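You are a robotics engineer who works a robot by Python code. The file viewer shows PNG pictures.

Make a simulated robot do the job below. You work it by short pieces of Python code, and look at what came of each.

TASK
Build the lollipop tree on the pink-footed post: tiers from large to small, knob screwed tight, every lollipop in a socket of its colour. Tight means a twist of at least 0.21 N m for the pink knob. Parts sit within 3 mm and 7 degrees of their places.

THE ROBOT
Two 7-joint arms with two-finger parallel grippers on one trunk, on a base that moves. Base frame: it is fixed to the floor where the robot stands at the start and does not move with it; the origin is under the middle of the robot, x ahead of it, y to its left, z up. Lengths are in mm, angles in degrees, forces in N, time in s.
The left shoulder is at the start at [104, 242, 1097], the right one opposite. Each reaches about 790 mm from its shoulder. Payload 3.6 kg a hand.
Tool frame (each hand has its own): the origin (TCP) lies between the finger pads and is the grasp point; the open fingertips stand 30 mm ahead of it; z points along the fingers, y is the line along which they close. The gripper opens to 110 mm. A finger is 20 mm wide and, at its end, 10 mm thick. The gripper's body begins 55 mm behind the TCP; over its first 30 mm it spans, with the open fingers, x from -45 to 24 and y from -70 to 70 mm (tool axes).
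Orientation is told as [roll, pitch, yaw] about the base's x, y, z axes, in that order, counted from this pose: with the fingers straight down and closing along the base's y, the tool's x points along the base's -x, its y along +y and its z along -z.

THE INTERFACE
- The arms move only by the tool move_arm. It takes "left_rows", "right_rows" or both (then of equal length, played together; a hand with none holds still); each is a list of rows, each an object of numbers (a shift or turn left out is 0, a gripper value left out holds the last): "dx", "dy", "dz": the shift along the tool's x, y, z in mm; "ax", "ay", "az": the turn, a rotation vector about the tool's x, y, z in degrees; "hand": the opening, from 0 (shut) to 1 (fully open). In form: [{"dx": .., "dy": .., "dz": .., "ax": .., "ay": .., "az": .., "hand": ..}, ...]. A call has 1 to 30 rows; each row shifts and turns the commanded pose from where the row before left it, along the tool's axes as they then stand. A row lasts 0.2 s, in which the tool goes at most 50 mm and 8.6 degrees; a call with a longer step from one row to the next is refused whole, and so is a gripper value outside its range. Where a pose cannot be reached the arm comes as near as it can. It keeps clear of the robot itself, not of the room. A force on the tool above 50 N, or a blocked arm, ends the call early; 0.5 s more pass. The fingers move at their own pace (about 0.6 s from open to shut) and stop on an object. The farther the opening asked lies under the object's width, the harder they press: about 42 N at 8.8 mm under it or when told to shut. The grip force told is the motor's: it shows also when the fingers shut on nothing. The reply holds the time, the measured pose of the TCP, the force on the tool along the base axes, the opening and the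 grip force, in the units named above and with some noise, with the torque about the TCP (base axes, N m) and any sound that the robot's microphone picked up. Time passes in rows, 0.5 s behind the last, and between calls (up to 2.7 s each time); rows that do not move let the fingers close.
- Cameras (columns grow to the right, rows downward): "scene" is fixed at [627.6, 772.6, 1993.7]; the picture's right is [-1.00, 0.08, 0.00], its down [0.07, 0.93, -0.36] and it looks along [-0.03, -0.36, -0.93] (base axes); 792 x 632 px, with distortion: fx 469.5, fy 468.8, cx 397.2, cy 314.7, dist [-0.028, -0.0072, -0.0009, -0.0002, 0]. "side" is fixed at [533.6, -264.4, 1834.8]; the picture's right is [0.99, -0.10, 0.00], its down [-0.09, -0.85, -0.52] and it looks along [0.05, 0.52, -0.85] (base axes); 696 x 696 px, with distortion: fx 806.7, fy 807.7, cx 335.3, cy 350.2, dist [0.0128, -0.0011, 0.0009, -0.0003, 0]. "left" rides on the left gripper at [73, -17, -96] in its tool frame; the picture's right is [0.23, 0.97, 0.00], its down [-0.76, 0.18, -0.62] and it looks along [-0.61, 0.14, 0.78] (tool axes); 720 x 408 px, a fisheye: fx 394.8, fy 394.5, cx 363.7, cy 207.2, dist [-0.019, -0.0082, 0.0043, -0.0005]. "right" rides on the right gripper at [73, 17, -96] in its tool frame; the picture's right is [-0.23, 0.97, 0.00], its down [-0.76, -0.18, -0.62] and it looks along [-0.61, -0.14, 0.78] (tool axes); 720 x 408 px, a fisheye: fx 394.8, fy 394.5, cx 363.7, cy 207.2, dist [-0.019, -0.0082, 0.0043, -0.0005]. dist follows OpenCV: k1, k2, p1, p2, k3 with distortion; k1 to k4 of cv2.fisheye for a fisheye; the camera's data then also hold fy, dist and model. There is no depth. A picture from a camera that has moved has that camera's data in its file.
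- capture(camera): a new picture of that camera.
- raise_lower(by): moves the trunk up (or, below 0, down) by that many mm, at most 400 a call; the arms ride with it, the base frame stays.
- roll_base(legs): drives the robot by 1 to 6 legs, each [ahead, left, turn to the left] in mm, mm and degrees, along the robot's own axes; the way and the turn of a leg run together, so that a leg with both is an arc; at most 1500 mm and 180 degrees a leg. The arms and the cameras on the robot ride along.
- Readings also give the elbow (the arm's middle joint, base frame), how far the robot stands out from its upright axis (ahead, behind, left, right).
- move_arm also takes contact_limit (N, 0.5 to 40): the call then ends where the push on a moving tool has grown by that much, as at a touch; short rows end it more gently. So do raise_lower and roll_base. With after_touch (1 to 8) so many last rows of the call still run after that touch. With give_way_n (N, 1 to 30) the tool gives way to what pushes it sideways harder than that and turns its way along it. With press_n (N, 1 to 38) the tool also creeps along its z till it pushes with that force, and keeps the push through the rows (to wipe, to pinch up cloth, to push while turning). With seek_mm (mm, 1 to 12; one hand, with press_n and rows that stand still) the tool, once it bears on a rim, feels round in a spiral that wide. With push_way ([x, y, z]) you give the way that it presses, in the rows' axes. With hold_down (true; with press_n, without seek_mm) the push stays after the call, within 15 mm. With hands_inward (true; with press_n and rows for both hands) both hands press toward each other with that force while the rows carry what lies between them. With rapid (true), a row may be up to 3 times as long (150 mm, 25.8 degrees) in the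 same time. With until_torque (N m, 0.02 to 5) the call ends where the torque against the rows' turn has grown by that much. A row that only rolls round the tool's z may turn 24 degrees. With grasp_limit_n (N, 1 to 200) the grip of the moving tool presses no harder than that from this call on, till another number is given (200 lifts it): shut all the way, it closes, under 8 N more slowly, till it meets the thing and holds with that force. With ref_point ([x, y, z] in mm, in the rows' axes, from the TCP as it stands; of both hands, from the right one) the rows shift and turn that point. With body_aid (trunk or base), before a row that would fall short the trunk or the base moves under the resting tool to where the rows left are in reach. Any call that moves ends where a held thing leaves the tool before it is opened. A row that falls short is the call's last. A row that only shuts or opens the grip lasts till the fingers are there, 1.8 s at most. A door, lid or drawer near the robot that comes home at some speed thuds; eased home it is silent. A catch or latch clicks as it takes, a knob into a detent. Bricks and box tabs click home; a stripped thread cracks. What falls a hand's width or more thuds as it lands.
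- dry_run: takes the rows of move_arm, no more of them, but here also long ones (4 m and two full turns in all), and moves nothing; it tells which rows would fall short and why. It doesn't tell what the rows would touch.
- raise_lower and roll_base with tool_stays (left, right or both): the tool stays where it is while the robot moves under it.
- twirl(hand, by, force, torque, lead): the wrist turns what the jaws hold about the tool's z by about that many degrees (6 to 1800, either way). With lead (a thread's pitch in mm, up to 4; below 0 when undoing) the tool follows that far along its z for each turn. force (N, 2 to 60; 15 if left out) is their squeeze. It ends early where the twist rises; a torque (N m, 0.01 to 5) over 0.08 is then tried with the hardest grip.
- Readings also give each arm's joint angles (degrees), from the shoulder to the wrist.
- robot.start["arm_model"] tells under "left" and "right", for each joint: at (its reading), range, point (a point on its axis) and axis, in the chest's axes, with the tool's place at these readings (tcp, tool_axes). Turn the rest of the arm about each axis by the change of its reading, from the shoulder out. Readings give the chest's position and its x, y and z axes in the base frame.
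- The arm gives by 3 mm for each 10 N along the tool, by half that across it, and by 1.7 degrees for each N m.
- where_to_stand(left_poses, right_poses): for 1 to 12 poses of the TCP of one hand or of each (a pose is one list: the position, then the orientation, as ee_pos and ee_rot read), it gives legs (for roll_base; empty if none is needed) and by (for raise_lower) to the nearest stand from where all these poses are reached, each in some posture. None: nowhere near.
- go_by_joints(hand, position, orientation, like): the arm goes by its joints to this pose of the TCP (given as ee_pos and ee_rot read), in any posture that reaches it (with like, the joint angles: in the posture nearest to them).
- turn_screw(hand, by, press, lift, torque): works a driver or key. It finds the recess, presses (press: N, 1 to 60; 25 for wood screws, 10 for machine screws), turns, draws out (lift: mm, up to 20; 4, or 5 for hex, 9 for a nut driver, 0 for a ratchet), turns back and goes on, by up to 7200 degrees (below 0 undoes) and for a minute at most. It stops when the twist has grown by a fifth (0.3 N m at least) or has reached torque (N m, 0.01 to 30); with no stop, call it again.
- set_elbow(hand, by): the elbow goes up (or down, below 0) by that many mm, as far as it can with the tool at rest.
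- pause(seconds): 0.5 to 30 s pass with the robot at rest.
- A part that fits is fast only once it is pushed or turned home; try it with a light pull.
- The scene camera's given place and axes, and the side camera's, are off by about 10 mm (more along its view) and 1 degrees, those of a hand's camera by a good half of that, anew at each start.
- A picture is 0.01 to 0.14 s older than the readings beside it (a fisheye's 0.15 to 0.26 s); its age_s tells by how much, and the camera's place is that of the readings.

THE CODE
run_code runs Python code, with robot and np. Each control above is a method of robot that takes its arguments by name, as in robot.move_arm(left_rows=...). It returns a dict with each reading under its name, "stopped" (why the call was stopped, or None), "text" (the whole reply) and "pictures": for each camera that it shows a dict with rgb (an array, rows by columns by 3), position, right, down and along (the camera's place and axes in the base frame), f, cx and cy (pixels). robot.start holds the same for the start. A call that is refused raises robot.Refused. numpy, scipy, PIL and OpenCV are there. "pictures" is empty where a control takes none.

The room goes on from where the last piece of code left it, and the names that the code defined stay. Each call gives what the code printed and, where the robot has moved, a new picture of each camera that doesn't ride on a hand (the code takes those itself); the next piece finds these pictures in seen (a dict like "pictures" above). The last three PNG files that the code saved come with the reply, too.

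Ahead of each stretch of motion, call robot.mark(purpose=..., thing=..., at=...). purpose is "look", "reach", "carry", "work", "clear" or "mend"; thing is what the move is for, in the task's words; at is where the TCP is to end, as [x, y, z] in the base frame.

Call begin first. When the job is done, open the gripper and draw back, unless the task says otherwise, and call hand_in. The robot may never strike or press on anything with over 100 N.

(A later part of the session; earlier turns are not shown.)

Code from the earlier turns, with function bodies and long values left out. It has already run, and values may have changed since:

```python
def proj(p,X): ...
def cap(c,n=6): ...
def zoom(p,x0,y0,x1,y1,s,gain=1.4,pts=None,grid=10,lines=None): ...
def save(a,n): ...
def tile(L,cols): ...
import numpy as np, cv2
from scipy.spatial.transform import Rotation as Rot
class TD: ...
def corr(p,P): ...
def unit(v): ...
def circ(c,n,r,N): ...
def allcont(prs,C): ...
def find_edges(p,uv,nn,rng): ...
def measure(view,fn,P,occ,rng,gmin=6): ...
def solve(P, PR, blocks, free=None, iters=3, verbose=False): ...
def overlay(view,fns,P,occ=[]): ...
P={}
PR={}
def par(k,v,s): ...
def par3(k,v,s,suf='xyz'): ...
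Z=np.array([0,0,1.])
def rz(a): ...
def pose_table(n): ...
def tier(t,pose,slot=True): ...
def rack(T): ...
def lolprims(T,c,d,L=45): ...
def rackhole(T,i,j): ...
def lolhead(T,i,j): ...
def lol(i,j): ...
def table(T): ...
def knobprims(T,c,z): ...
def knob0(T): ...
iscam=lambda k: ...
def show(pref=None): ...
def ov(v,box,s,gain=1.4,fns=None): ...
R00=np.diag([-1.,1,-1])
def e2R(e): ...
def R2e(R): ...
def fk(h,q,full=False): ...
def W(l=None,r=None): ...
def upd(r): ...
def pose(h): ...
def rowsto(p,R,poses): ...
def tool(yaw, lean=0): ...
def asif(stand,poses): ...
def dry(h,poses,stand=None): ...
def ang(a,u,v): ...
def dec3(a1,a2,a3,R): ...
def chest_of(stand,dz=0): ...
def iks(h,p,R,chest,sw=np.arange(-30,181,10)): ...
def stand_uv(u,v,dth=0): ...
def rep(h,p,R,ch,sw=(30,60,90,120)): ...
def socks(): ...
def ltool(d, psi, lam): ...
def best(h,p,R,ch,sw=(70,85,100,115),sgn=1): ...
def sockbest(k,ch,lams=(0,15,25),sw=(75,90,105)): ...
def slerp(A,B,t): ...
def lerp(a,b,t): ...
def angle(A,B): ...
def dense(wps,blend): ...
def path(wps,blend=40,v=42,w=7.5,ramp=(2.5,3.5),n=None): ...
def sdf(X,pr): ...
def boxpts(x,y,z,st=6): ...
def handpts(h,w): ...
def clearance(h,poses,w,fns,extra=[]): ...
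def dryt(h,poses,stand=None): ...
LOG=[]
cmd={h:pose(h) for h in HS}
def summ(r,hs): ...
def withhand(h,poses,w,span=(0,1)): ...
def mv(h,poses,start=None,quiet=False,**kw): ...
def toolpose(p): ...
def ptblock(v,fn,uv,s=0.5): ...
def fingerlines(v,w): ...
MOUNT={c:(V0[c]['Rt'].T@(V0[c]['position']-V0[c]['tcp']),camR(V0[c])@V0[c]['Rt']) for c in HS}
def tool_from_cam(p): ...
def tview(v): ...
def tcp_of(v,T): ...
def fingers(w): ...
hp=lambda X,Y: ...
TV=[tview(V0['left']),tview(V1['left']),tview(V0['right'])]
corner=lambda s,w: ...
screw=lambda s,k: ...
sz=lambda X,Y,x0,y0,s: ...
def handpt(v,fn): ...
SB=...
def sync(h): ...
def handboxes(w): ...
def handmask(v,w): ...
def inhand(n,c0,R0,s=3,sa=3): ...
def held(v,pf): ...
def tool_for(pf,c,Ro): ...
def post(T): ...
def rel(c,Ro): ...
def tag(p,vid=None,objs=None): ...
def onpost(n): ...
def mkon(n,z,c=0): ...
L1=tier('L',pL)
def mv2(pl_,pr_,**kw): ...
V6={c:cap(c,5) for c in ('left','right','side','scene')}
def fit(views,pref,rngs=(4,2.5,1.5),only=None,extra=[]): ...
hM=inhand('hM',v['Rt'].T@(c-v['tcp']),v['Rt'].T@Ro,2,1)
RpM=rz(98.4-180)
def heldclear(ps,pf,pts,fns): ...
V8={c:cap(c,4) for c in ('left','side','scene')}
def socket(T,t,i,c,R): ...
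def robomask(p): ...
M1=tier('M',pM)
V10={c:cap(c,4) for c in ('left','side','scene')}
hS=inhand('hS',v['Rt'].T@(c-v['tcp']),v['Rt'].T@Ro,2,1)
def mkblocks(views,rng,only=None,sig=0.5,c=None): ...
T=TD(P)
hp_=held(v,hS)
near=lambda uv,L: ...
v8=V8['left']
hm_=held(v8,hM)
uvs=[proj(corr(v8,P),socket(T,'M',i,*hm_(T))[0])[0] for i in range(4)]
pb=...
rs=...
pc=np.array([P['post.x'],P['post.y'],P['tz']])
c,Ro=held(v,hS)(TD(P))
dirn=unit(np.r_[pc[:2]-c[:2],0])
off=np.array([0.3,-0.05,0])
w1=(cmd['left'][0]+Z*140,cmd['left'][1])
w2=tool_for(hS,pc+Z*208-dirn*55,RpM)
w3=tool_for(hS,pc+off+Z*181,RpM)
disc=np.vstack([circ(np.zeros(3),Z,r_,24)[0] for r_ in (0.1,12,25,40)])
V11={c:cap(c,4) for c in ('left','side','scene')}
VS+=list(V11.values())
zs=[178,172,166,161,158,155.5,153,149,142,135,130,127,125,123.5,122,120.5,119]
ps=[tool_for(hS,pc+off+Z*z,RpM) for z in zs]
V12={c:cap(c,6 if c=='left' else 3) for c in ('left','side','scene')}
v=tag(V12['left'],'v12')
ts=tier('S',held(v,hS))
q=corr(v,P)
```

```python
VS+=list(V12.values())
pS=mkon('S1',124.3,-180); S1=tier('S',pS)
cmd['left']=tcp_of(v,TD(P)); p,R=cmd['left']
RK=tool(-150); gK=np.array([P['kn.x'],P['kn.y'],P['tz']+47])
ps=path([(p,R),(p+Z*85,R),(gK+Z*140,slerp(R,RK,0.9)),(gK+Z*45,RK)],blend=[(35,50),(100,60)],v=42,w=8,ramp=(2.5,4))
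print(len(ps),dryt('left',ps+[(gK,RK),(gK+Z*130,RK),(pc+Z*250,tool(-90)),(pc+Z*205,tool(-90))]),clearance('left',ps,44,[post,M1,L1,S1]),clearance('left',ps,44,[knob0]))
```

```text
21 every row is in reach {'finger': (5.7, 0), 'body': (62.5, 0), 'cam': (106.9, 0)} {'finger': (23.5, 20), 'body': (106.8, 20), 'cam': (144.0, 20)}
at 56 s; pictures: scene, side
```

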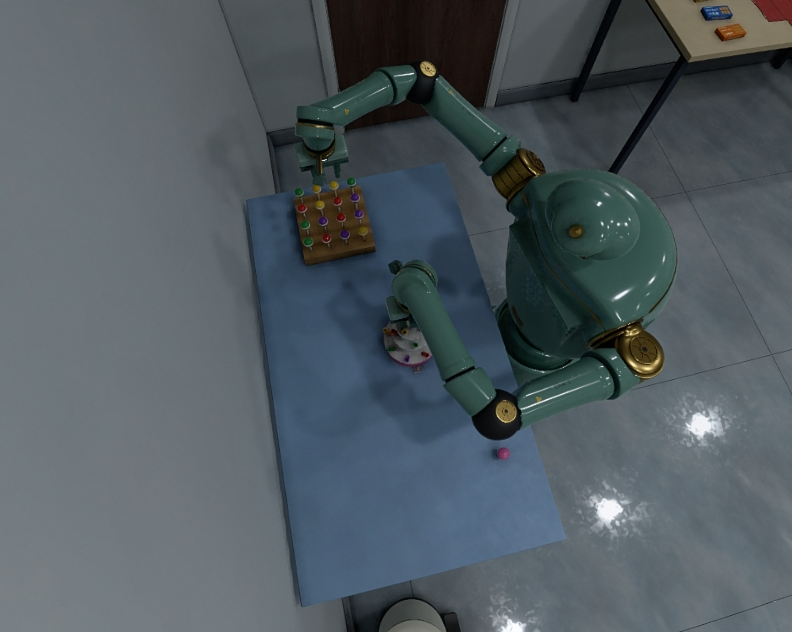

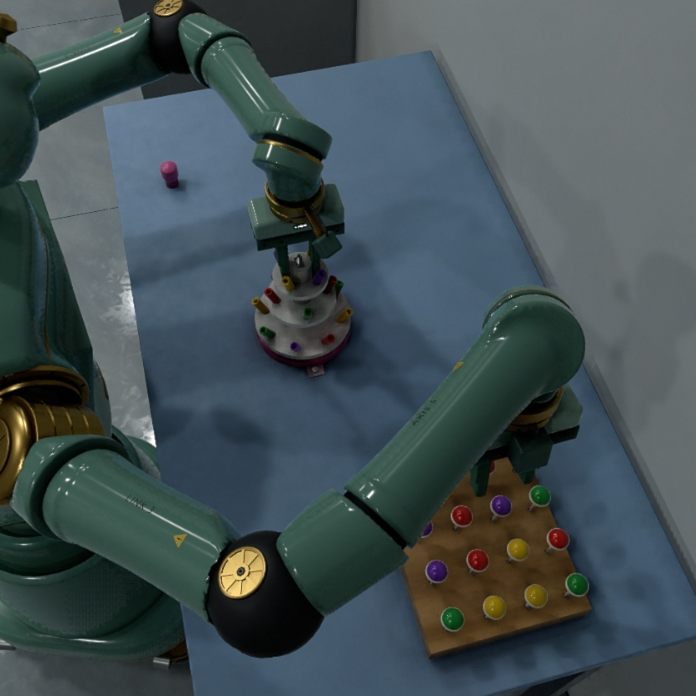

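```python
robot.mark(purpose='clear',thing='small tier',at=(p+Z*70).round().tolist())
r=mv('left',[(p,R,44/110)])
robot.mark(purpose='reach',thing='pink knob',at=gK.round().tolist())
r=mv('left',ps)
V13={c:cap(c,4) for c in ('left','side','scene')}
v=tag(V13['left'],'v13',[knob0,table]); tag(V13['side'],None,[S1,M1,L1,post]); tag(V13['scene'],None,[S1,M1,L1,post])
save(tile([zoom(v,280,40,440,200,6,gain=1.6),ov(v,(280,40,440,200),6,gain=1.6)],2),'a.png')
save(ov(v,(0,0,720,408),2),'b.png')
```

```text
t=57.0 stopped=None | left p=[563.1, 393.6, 990.2] r=[-0.2, 0.1, 98.7] F=[-0.9, -0.4, -0.7] M=[-0.01, 0.01, -0.03] w=44.3 gf=0.1 q=[112, 6, -84, 92, -122, 119, -52] | {'left_mean force': [-0.72, 0.34, 0.84], 'right_mean force': [0.04, -0.09, -0.05], "left joints allow a turn about the tool's z of": [120.0, -250.0]} | err [ 1.  -1.8  0.6] [ 0.05 -0.17 -0.15]
t=61.5 stopped=None | left p=[367.7, 703.3, 912.0] r=[0.0, -0.1, -150.1] F=[-0.3, 0.0, 0.7] M=[-0.01, -0.01, 0.0] w=44.3 gf=0.0 q=[87, 78, -71, 137, -129, 116, 32] | {"left joints allow a turn about the tool's z of": [200.0, -170.0]} | err [0.3 0.5 1.2] [-0.05  0.09 -0.1 ]
at 62 s; pictures: scene, side, a.png, b.png
```

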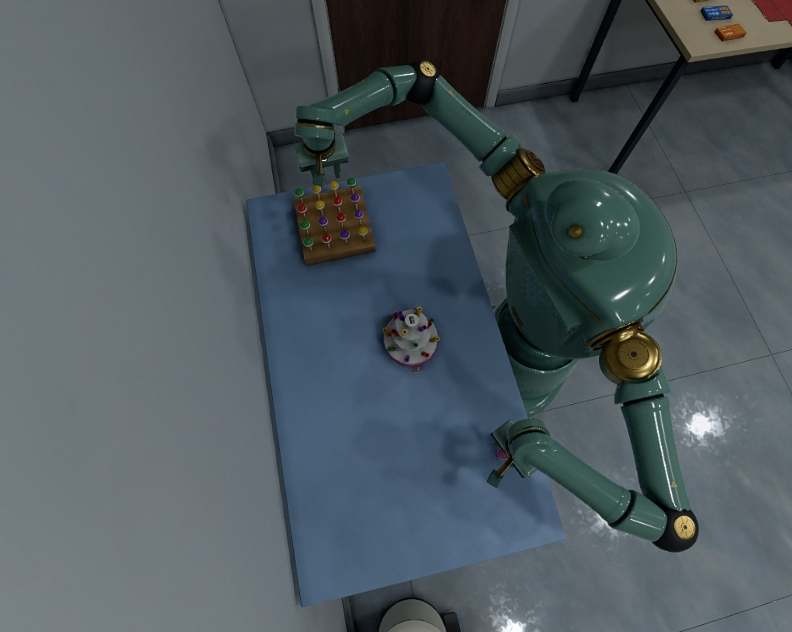

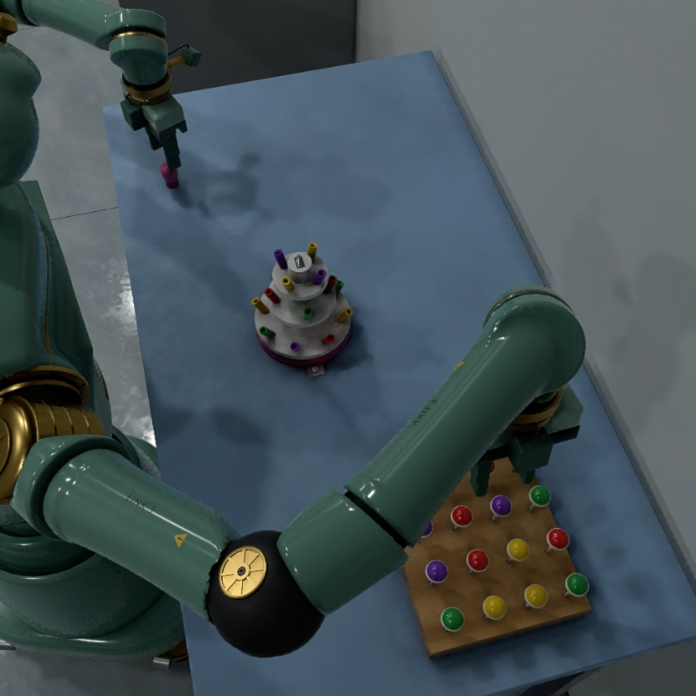

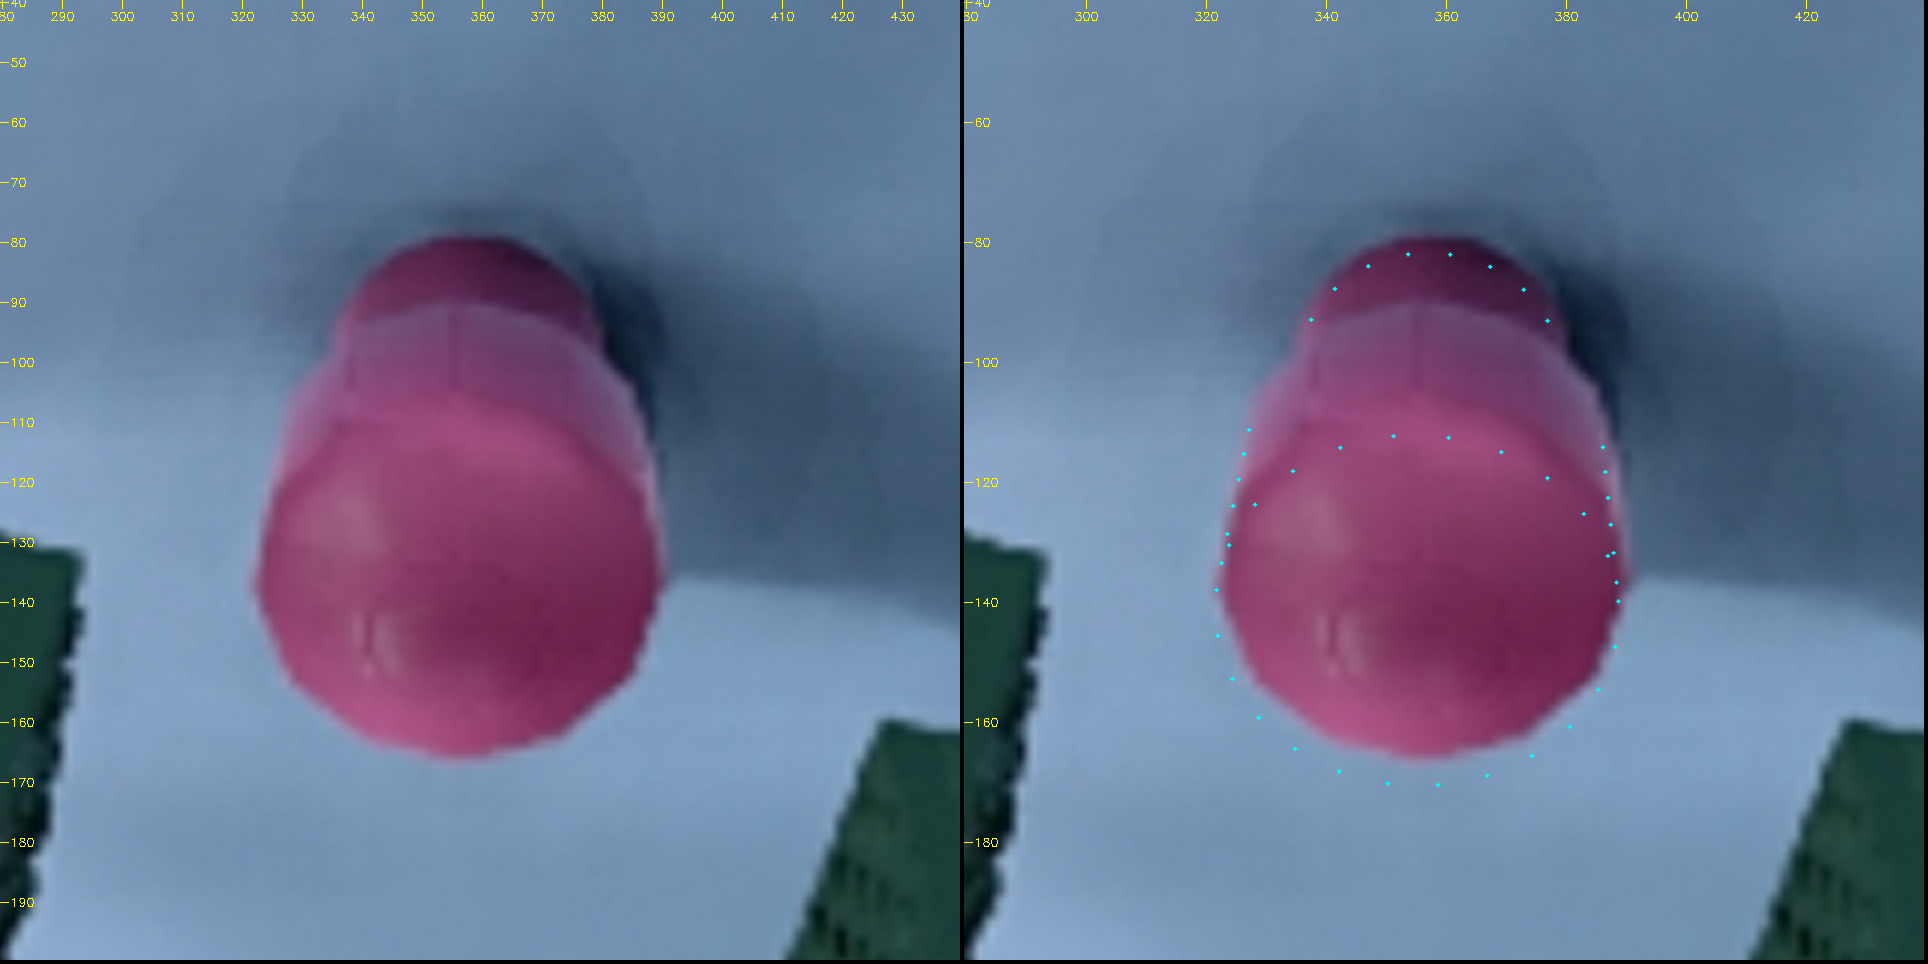

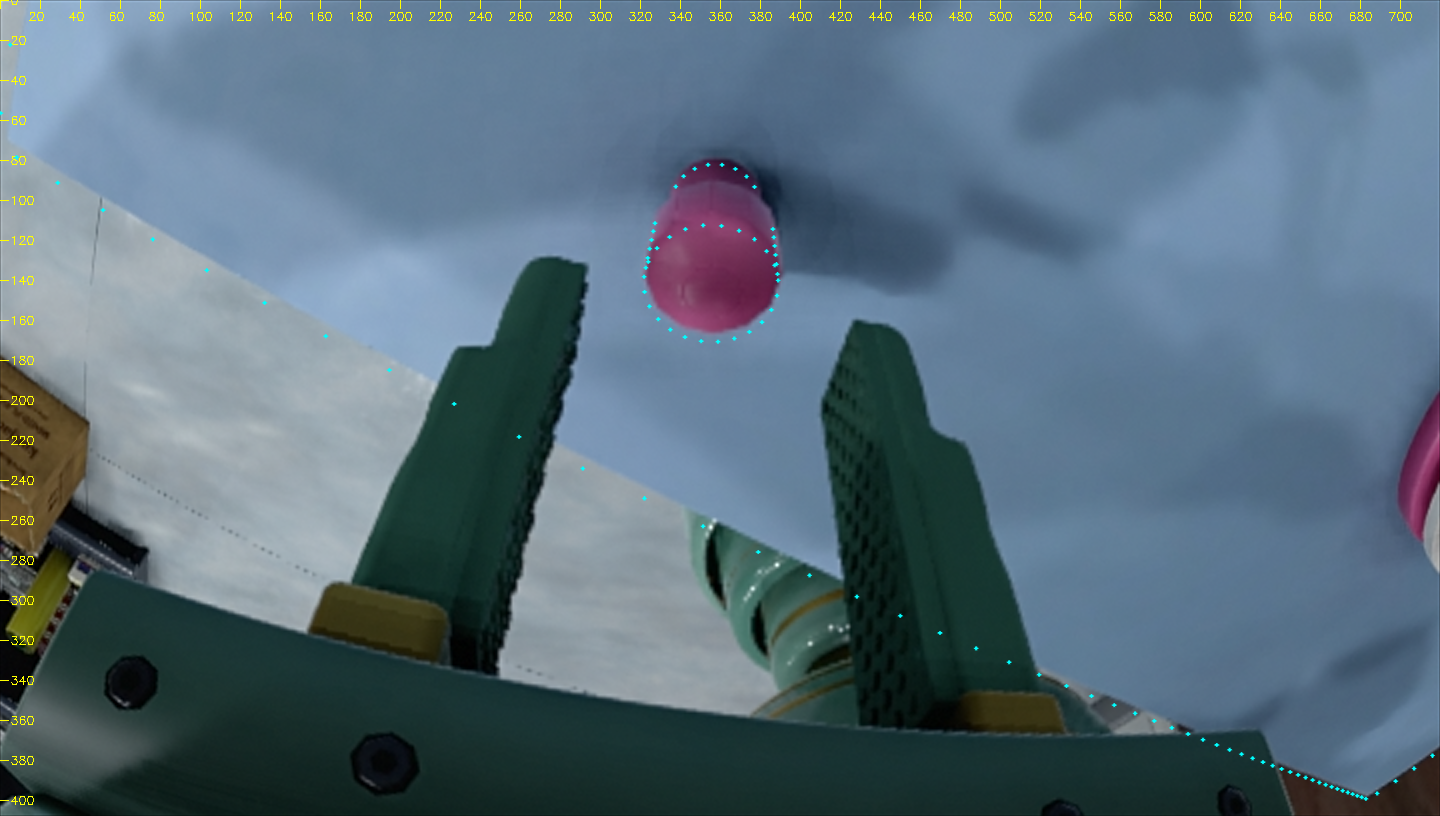

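```python
par3('v13',(0,0,0),1.0); par3('v13',(0,0,0),0.15,'abc')
def knobprims(T,c,z): return [('cyl',c+z*T['kn.h0'],c+z*T['kn.h'],T['kn.r'],dict(N=36,e='abs')),('cyl',c,c+z*T['kn.h0'],T['kn.r0'],dict(N=28,e='as',M=3))]
v['objs']=[knob0,table,post]
fit([v],('v13',),rngs=(8,6,4,2.5)); show(('v13',))
fit([V13['side'],V13['scene']],('S1',)); VS+=list(V13.values())
for rng in (2.5,1.3): sg,rs=solve(P,PR,mkblocks(VS,rng)+mkblocks(TV,1.3,sig=0.8)+SB,iters=3)
show(('v13','kn','S1','M1','L1','post','left','tz'))
pc=np.array([P['post.x'],P['post.y'],P['tz']])
p,R=tcp_of(v,TD(P)); print(R.T@(np.array([P['kn.x'],P['kn.y'],P['tz']])-p))
save(tile([ov(v,(280,40,440,200),6,gain=1.6),ov(V6['left'],(365,175,425,235),16)],2),'b.png')
```

```text
v13.x=0.17(0.21), v13.y=0.47(0.11), v13.z=3.84(0.23), v13.a=-0.07(0.04), v13.b=0.15(0.07), v13.c=0.07(0.03)
left.x=3.42(0.11), left.y=-6.10(0.19), left.z=9.28(0.29), left.a=-0.00(0.04), left.b=-0.11(0.04), left.c=-0.42(0.04), tz=818.52(0.35), post.x=561.76(0.16), post.y=394.89(0.16), post.yaw=98.48(0.19), post.l=17.71(0.10), post.w=9.99(0.08), post.h=154.12(0.97), kn.x=367.25(0.27), kn.y=702.88(0.25), kn.r=13.30(0.04), kn.h=40.39(0.18), kn.r0=10.43(0.10), kn.h0=18.29(0.35), L1.x=0.51(0.05), L1.y=0.06(0.06), L1.z=23.95(0.10), L1.a=-0.09(0.05), L1.b=0.07(0.05), L1.c=0.29(0.20), M1.x=0.35(0.07), M1.y=0.08(0.09), M1.z=74.54(0.15), M1.a=0.08(0.13), M1.b=-0.01(0.11), M1.c=-180.33(0.20), S1.x=0.25(0.11), S1.y=0.22(0.15), S1.z=124.21(0.21), S1.a=0.04(0.21), S1.b=0.15(0.22), S1.c=-179.53(0.27), v13.x=-0.07(0.36), v13.y=0.42(0.28), v13.z=3.80(0.35), v13.a=-0.04(0.06), v13.b=0.08(0.08), v13.c=0.04(0.05)
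[-1.04225735 -0.12994487 93.98649323]
at 62 s; pictures: b.png
```

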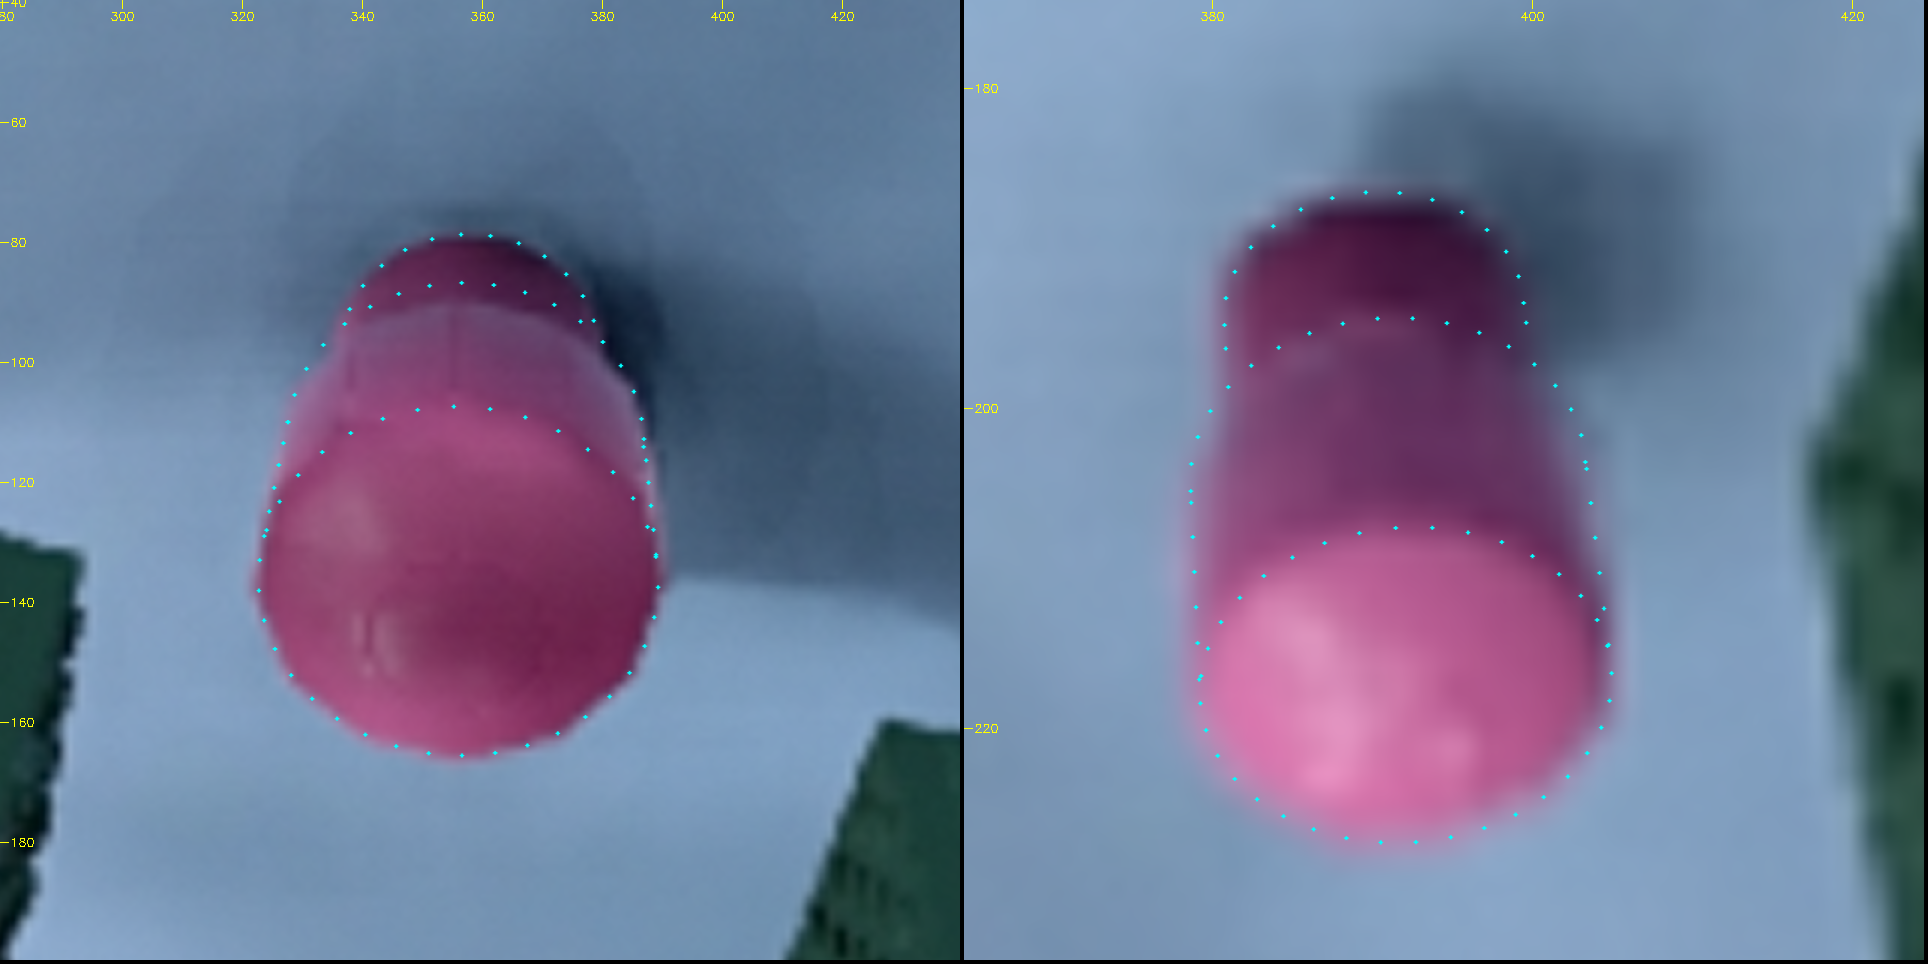

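```python
print(v['spread'],v['age_s'],v['tcp'],[ (x['id'],x['spread'].round(2).tolist()) for x in VS if x.get('id')])
v=tag(cap('left',4),'v14',[knob0,table,post]); print(v['spread'],v['age_s'],v['tcp'],cmd['left'][0])
fit([v],('v14',),rngs=(6,4,2.5,1.5)); show(('v14',))
p,R=tcp_of(v,TD(P)); print(p,R.T@(np.array([P['kn.x'],P['kn.y'],P['tz']])-p))
save(ov(v,(280,40,440,200),5,gain=1.6),'a.png')
```

```text
[0. 0. 0.] 0.152 [368.49513488 703.12479431 908.58459604] [('v0left', [0.0, 0.0, 0.0]), ('v0right', [0.0, 0.0, 0.0]), ('v1', [0.0, 0.0, 0.0]), ('v2', [0.0, 0.0, 0.0]), ('v3', [0.0, 0.0, 0.0]), ('v3r', [0.0, 0.0, 0.0]), ('v4', [0.0, 0.0, 0.0]), ('v4r', [0.0, 0.0, 0.0]), ('v5', [0.0, 0.0, 0.0]), ('v6', [0.0, 0.0, 0.0]), ('v6r', [0.0, 0.0, 0.0]), ('v7', [0.0, 0.0, 0.0]), ('v8', [0.0, 0.0, 0.0]), ('v9', [0.0, 0.0, 0.0]), ('v10', [0.0, 0.0, 0.0]), ('v11', [0.0, 0.0, 0.0]), ('v12', [0.0, 0.0, 0.0]), ('v13', [0.0, 0.0, 0.0])]
[0. 0. 0.] 0.152 [368.49513488 703.12479431 908.58459604] [367.35459835 702.81300891 910.84997931]
v14.x=-0.24(0.20), v14.y=0.58(0.12), v14.z=2.82(0.25), v14.a=-0.18(0.04), v14.b=0.17(0.07), v14.c=0.14(0.03)
[368.10536032 703.27458687 911.72636079] [-0.53643495 -0.26880911 93.21138324]
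at 62 s; pictures: a.png
```

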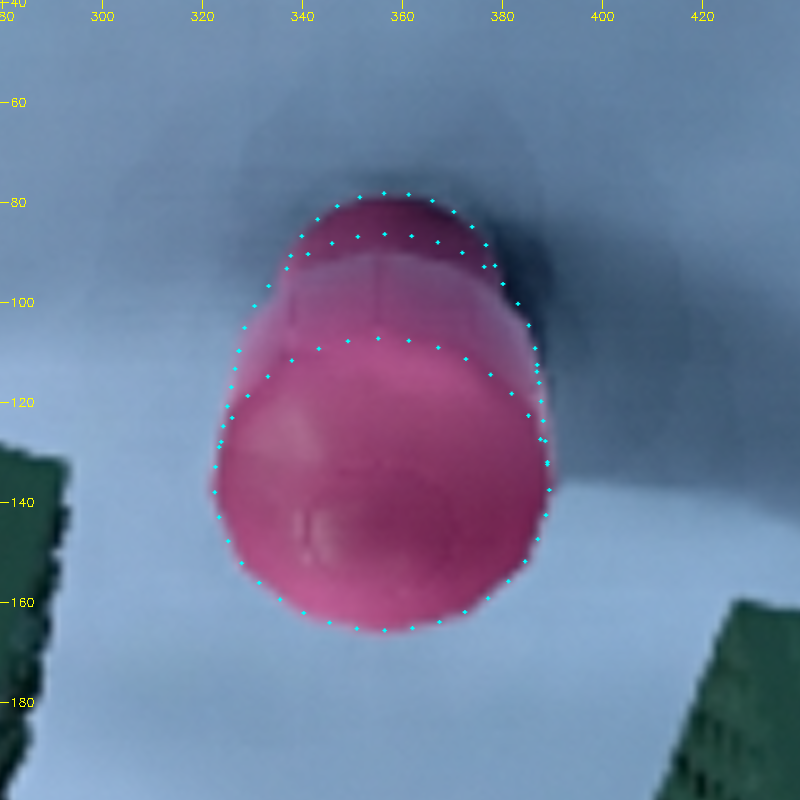

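```python
import re,ast
def parse(txt):
    o={}
    for l in txt.split('\n'):
        if ': ' in l:
            k,x=l.split(': ',1)
            try:o[k]=ast.literal_eval(x)
            except: pass
    return o
def fkw(h,d):
    p,R=fk(h,d[h+'_joint angles']); C=np.array(d['chest axes']).T; return np.array(d['chest position'])+C@p,C@R
vs_={x['id']:x for x in VS if x.get('id')}
for e in LOG:
    d=parse(e[3]); ee=np.array(d['left_ee_pos'])
    x=min((x for x in vs_.values() if x['cam']=='left'),key=lambda x:np.linalg.norm(x['tcp']-ee))
    if np.linalg.norm(x['tcp']-ee)>6: continue
    pf,_=tcp_of(x,TD(P)); print(d['t'],x['id'],'ee',(ee-pf).round(1),'cam',(x['tcp']-pf).round(1),'fk',(fkw('left',d)[0]-pf).round(1),'cmd',(e[1][-1][0]-pf).round(1), d['right_ee_pos'],d['chest position'])
```

```text
4.8 v1 ee [-0.4  0.4  1.6] cam [-0.4  0.  -0.1] fk [-0.1  0.7 -0.1] cmd [-0.3  0.8 -0.1] [343.7, -60.8, 1220.5] [85.7, 0.7, 1100.1]
7.3 v2 ee [ 1.  -0.2 -0.1] cam [-0.3 -0.1 -0.3] fk [ 0.1  0.9 -1.2] cmd [ 0.3 -0.6 -1. ] [343.7, -60.8, 1220.5] [85.7, 0.7, 1100.1]
10.8 v3 ee [-1.   0.   0.8] cam [ 0.7 -1.1 -0.5] fk [ 0.3 -0.4  0.8] cmd [ 0.2 -0.9 -0.8] [343.8, -60.7, 1220.5] [85.8, 0.8, 1100.1]
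12.7 v4 ee [-0.6  0.1 -0.3] cam [-0.4 -1.2  0. ] fk [ 0.   0.1 -0.3] cmd [ 0.2 -0.7 -0.6] [343.7, -60.6, 1220.6] [85.6, 0.9, 1100.1]
20.8 v5 ee [0.4 0.6 0.2] cam [-0.1 -0.2  0.1] fk [ 0.2 -0.3 -0.1] cmd [-0.1 -0.4 -6.6] [343.4, -60.9, 1220.6] [85.4, 0.7, 1100.1]
21.4 v5 ee [-0.6 -1.5 -0.2] cam [-0.1 -0.2  0.1] fk [-0.8 -0.2 -1.1] cmd [-0.1 -0.2  0.1] [343.5, -60.7, 1220.6] [85.5, 0.8, 1100.1]
32.1 v7 ee [ 0.9 -0.5  0.4] cam [ 1.  -0.6  0.8] fk [ 0.2 -1.   2.1] cmd [-0.3 -0.4  0.1] [741.6, 36.3, 1085.6] [192.9, 318.9, 1103.7]
36.0 v8 ee [0.3 0.3 1.3] cam [-0.6  0.8  0.2] fk [ 1.4 -0.2 -0.4] cmd [ 0.8  0.5 -0.8] [741.7, 36.0, 1085.5] [194.9, 319.7, 1101.2]
42.1 v9 ee [0.6 0.2 0.4] cam [-0.7  0.6  0.2] fk [-0.9 -1.2  1.5] cmd [ 0.3 -0.2 -5. ] [741.3, 36.0, 1085.7] [193.3, 318.9, 1101.5]
42.8 v9 ee [ 1.   0.4 -0.1] cam [-0.7  0.6  0.2] fk [-0.3 -1.2  0.9] cmd [ 0.3 -0.2  0.1] [741.6, 36.0, 1085.5] [193.5, 318.9, 1101.6]
47.6 v10 ee [ 0.6 -1.   1.4] cam [ 0.1 -0.2  1.2] fk [0.2 0.  0.9] cmd [ 1.3 -1.1  1.1] [741.7, 36.1, 1085.5] [193.2, 320.2, 1102.2]
51.8 v11 ee [ 0.7 -1.7  0.4] cam [ 0.3 -0.1 -0.2] fk [ 0.9 -1.4  1.7] cmd [-0.2  0.2 -1.9] [741.8, 36.0, 1085.4] [194.9, 318.7, 1101.8]
55.9 v12 ee [ 1.4 -0.3  0.7] cam [0.1 0.3 0.1] fk [ 0.7 -1.5  2.3] cmd [-0.  -0.3 -5.2] [741.2, 36.0, 1085.7] [194.4, 318.7, 1101.8]
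57.0 v12 ee [ 1.1 -1.8  0.6] cam [0.1 0.3 0.1] fk [ 1.5 -2.5  2.1] cmd [ 0.1 -0.1  0. ] [741.7, 36.0, 1085.5] [194.9, 318.7, 1101.8]
61.5 v13 ee [-0.6 -0.1 -0.5] cam [ 0.2 -0.3 -3.9] fk [ 0.7 -1.2  0.3] cmd [-1.  -0.6 -1.7] [741.6, 36.2, 1085.6] [194.7, 318.9, 1101.7]
at 62 s; pictures: none, as the robot has not moved
```

```python
par3('v13',(0,0,3.3),1.0); P['kn.h0']=20.5
cmd['left']=(np.array([368.2,703.3,912.0]),R)
gK=np.array([P['kn.x'],P['kn.y'],P['tz']+47])
ps=path([cmd['left'],(gK+Z*25,RK),(gK,RK)],blend=12,v=18,ramp=(2,3))
r=mv('left',ps+[(gK,RK,0.)])
def anchor(p,vid,objs,ps=None,s=0.8,sa=0.2):
    h=p['cam']; tag(p,vid,objs); tcp,Rt=ps if ps is not None else cmd[h]; mp,mR=MOUNT[h]
    p['read']=(p['tcp'],p['Rt']); p['tcp'],p['Rt']=np.array(tcp),Rt; p['position']=tcp+Rt@mp; p['right'],p['down'],p['along']=mR@Rt.T
    par3(vid,(0,0,0),s); par3(vid,(0,0,0),sa,'abc'); return p
v=anchor(cap('left',4),'v15',[])
hK=inhand('hK',np.array([0,0,47.]),R00,1.5,0.5); PR['hK.c']=(0,0.01)
def knobheld(v):
    def fn(T):
        c,Ro=held(v,hK)(T); return knobprims(T,c,Ro[:,2])
    return fn
v['objs']=[knobheld(v),table,post]
fit([v],('v15','hK','kn.h0'),rngs=(6,4,2.5,1.5)); show(('v15','hK','kn'))
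print(held(v,hK)(TD(P))[0],v['read'][0]-cmd['left'][0])
save(ov(v,(260,80,460,260),5,gain=1.6),'a.png')
```

```text
t=63.5 stopped=None | left p=[367.5, 703.2, 865.1] r=[-0.2, 0.4, -150.3] F=[0.2, 0.3, 0.2] M=[0.01, 0.02, 0.0] w=26.1 gf=41.5 q=[80, 78, -74, 137, -133, 108, 36] | {"left joints allow a turn about the tool's z of": [210.0, -140.0]} | err [ 0.2  0.3 -0.4] [ 0.37 -0.25 -0.3 ]
kn.x=367.25(0.27), kn.y=702.88(0.25), kn.r=13.30(0.04), kn.h=40.39(0.18), kn.r0=10.43(0.10), kn.h0=21.15(0.39), v15.x=0.56(0.71), v15.y=0.13(0.80), v15.z=-0.99(0.65), v15.a=0.28(0.12), v15.b=-0.19(0.15), v15.c=-0.05(0.15), hK.x=-1.00(0.25), hK.y=0.14(0.12), hK.z=44.78(0.44), hK.a=0.01(0.31), hK.b=0.14(0.47), hK.c=-0.00(0.01)
[367.44911996 703.1361913  819.31566474] [ 0.47393684 -0.44814203 -0.21187633]
at 64 s; pictures: scene, side, a.png
```

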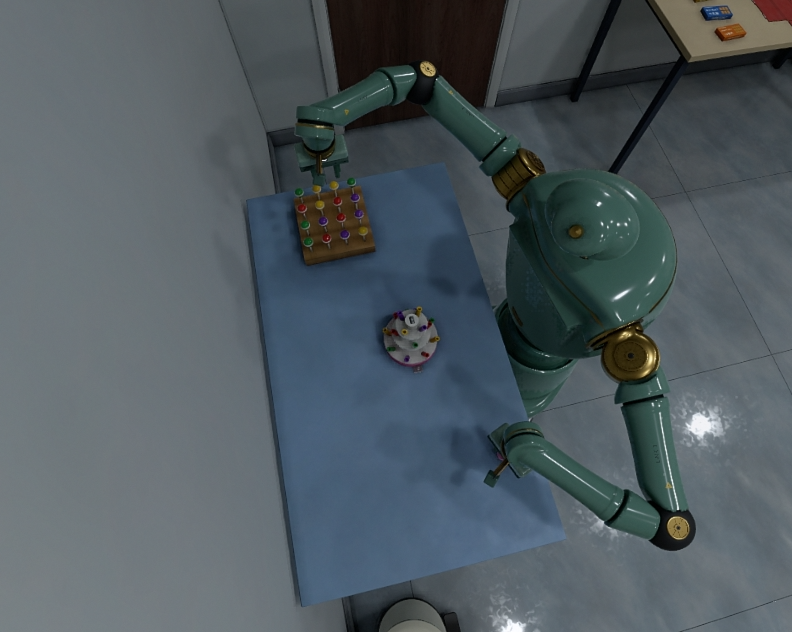

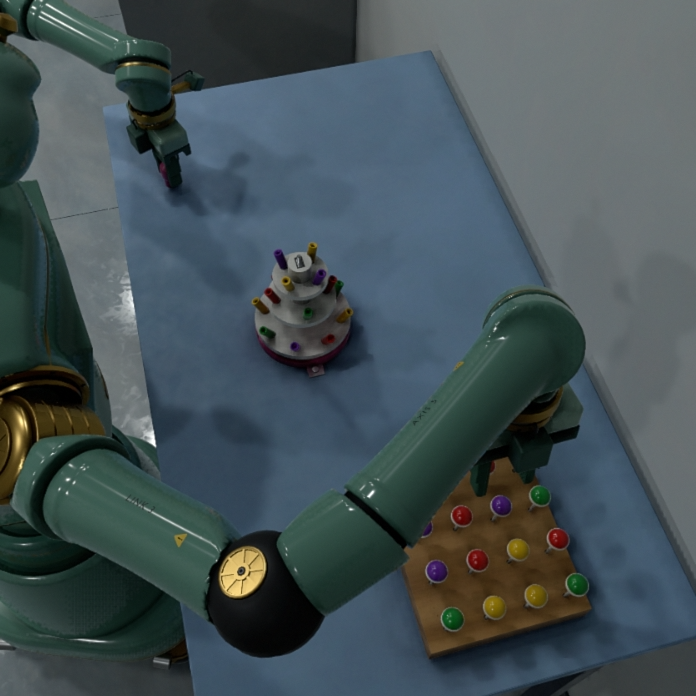

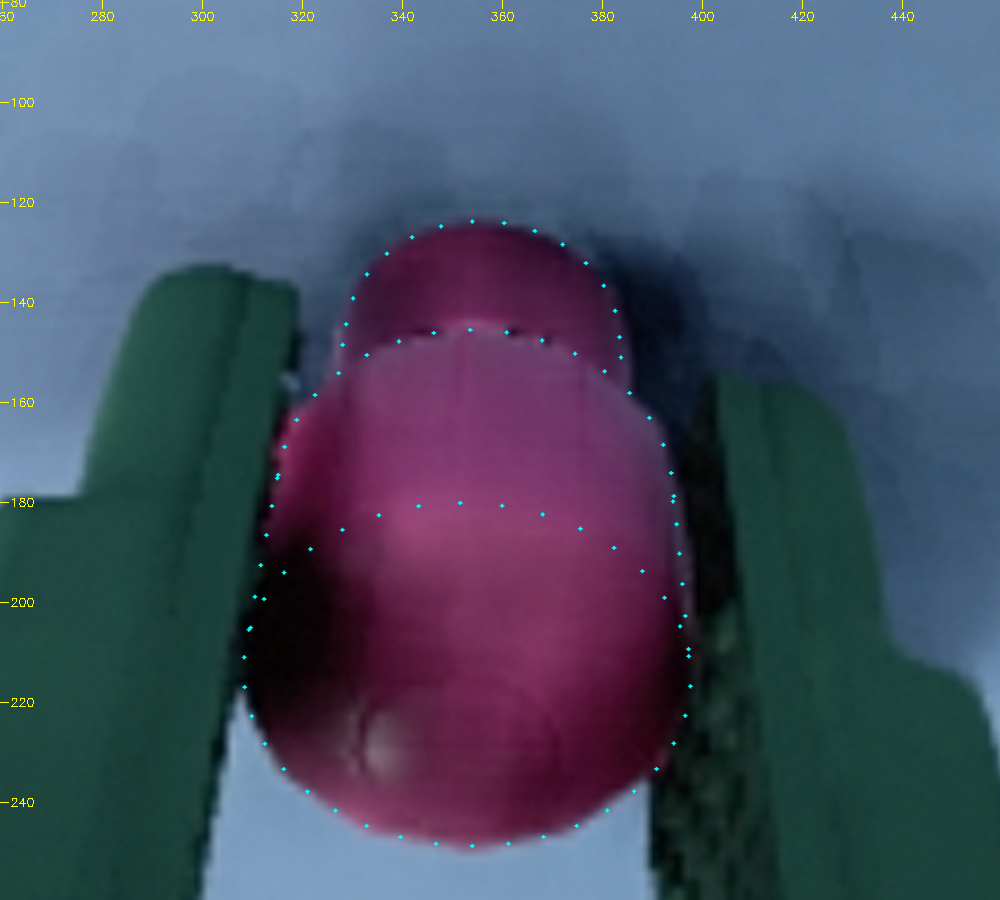

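```python
cmd['left']=tcp_of(v,TD(P)); p,R=cmd['left']
RK2=tool(-90); stud=pc+np.array([0.2,0.05,0])
def kn_tool(z,R): return (stud+Z*z-R@TD(P).v('hK'),R)
dirn=unit(np.r_[pc[:2]-p[:2],0])
w2=kn_tool(208,RK2)
ps=path([cmd['left'],(p+Z*140,R),(w2[0]-dirn*55,RK2),kn_tool(182,RK2)],blend=[(100,110),(80,45)],v=42,w=8,ramp=(2.5,5))
print(len(ps),dryt('left',ps),heldclear(ps,hK,circ(np.zeros(3),Z,10.5,12)[0],[post,L1,M1,S1]),clearance('left',ps,26,[post,L1,M1,S1]))
robot.mark(purpose='carry',thing='pink knob',at=kn_tool(168,RK2)[0].round().tolist())
r=mv('left',ps)
V16={c:cap(c,4) for c in ('left','side','scene')}
v=anchor(V16['left'],'v16',[]); kh=knobheld(v); v['objs']=[kh,S1,M1,L1,post,table,rack]; tag(V16['side'],None,[kh,S1,M1,L1,post]); tag(V16['scene'],None,[kh,S1,M1,L1,post])
fit(list(V16.values()),('v16','hK'),rngs=(5,3,2,1.5)); show(('v16','hK')); print(rel(*held(v,hK)(TD(P))))
save(ov(v,(200,0,520,260),4),'a.png')
save(tile([ov(V16['side'],(260,180,340,300),8),ov(V16['scene'],(385,285,440,360),12)],2),'b.png')
```

```text
17 every row is in reach [284, 281, 278, 268, 251, 230, 206, 178, 147, 117, 89, 63, 45, 32, 17, 12, 12] {'finger': (23.8, 0), 'body': (108.4, 0), 'cam': (140.1, 0)}
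t=67.3 stopped=None | left p=[561.3, 393.8, 1045.3] r=[0.0, 0.2, -90.1] F=[-0.3, 0.3, 0.1] M=[0.01, -0.02, 0.0] w=26.1 gf=41.9 q=[113, 4, -74, 88, -132, 135, 108] | {"left joints allow a turn about the tool's z of": [290.0, -80.0]} | err [-0.5 -2.1  0. ] [ 0.2 -0.  -0.1]
hK.x=-0.64(0.13), hK.y=-0.04(0.09), hK.z=44.52(0.16), hK.a=0.11(0.26), hK.b=-0.00(0.27), hK.c=0.00(0.01), v16.x=-0.79(0.09), v16.y=-0.86(0.09), v16.z=-0.50(0.13), v16.a=0.21(0.03), v16.b=0.01(0.02), v16.c=0.12(0.02)
(array([-6.5000e-01,  8.0000e-02,  1.8149e+02]), array([ -0.12,   0.21, -89.88]))
at 67 s; pictures: scene, side, a.png, b.png
```

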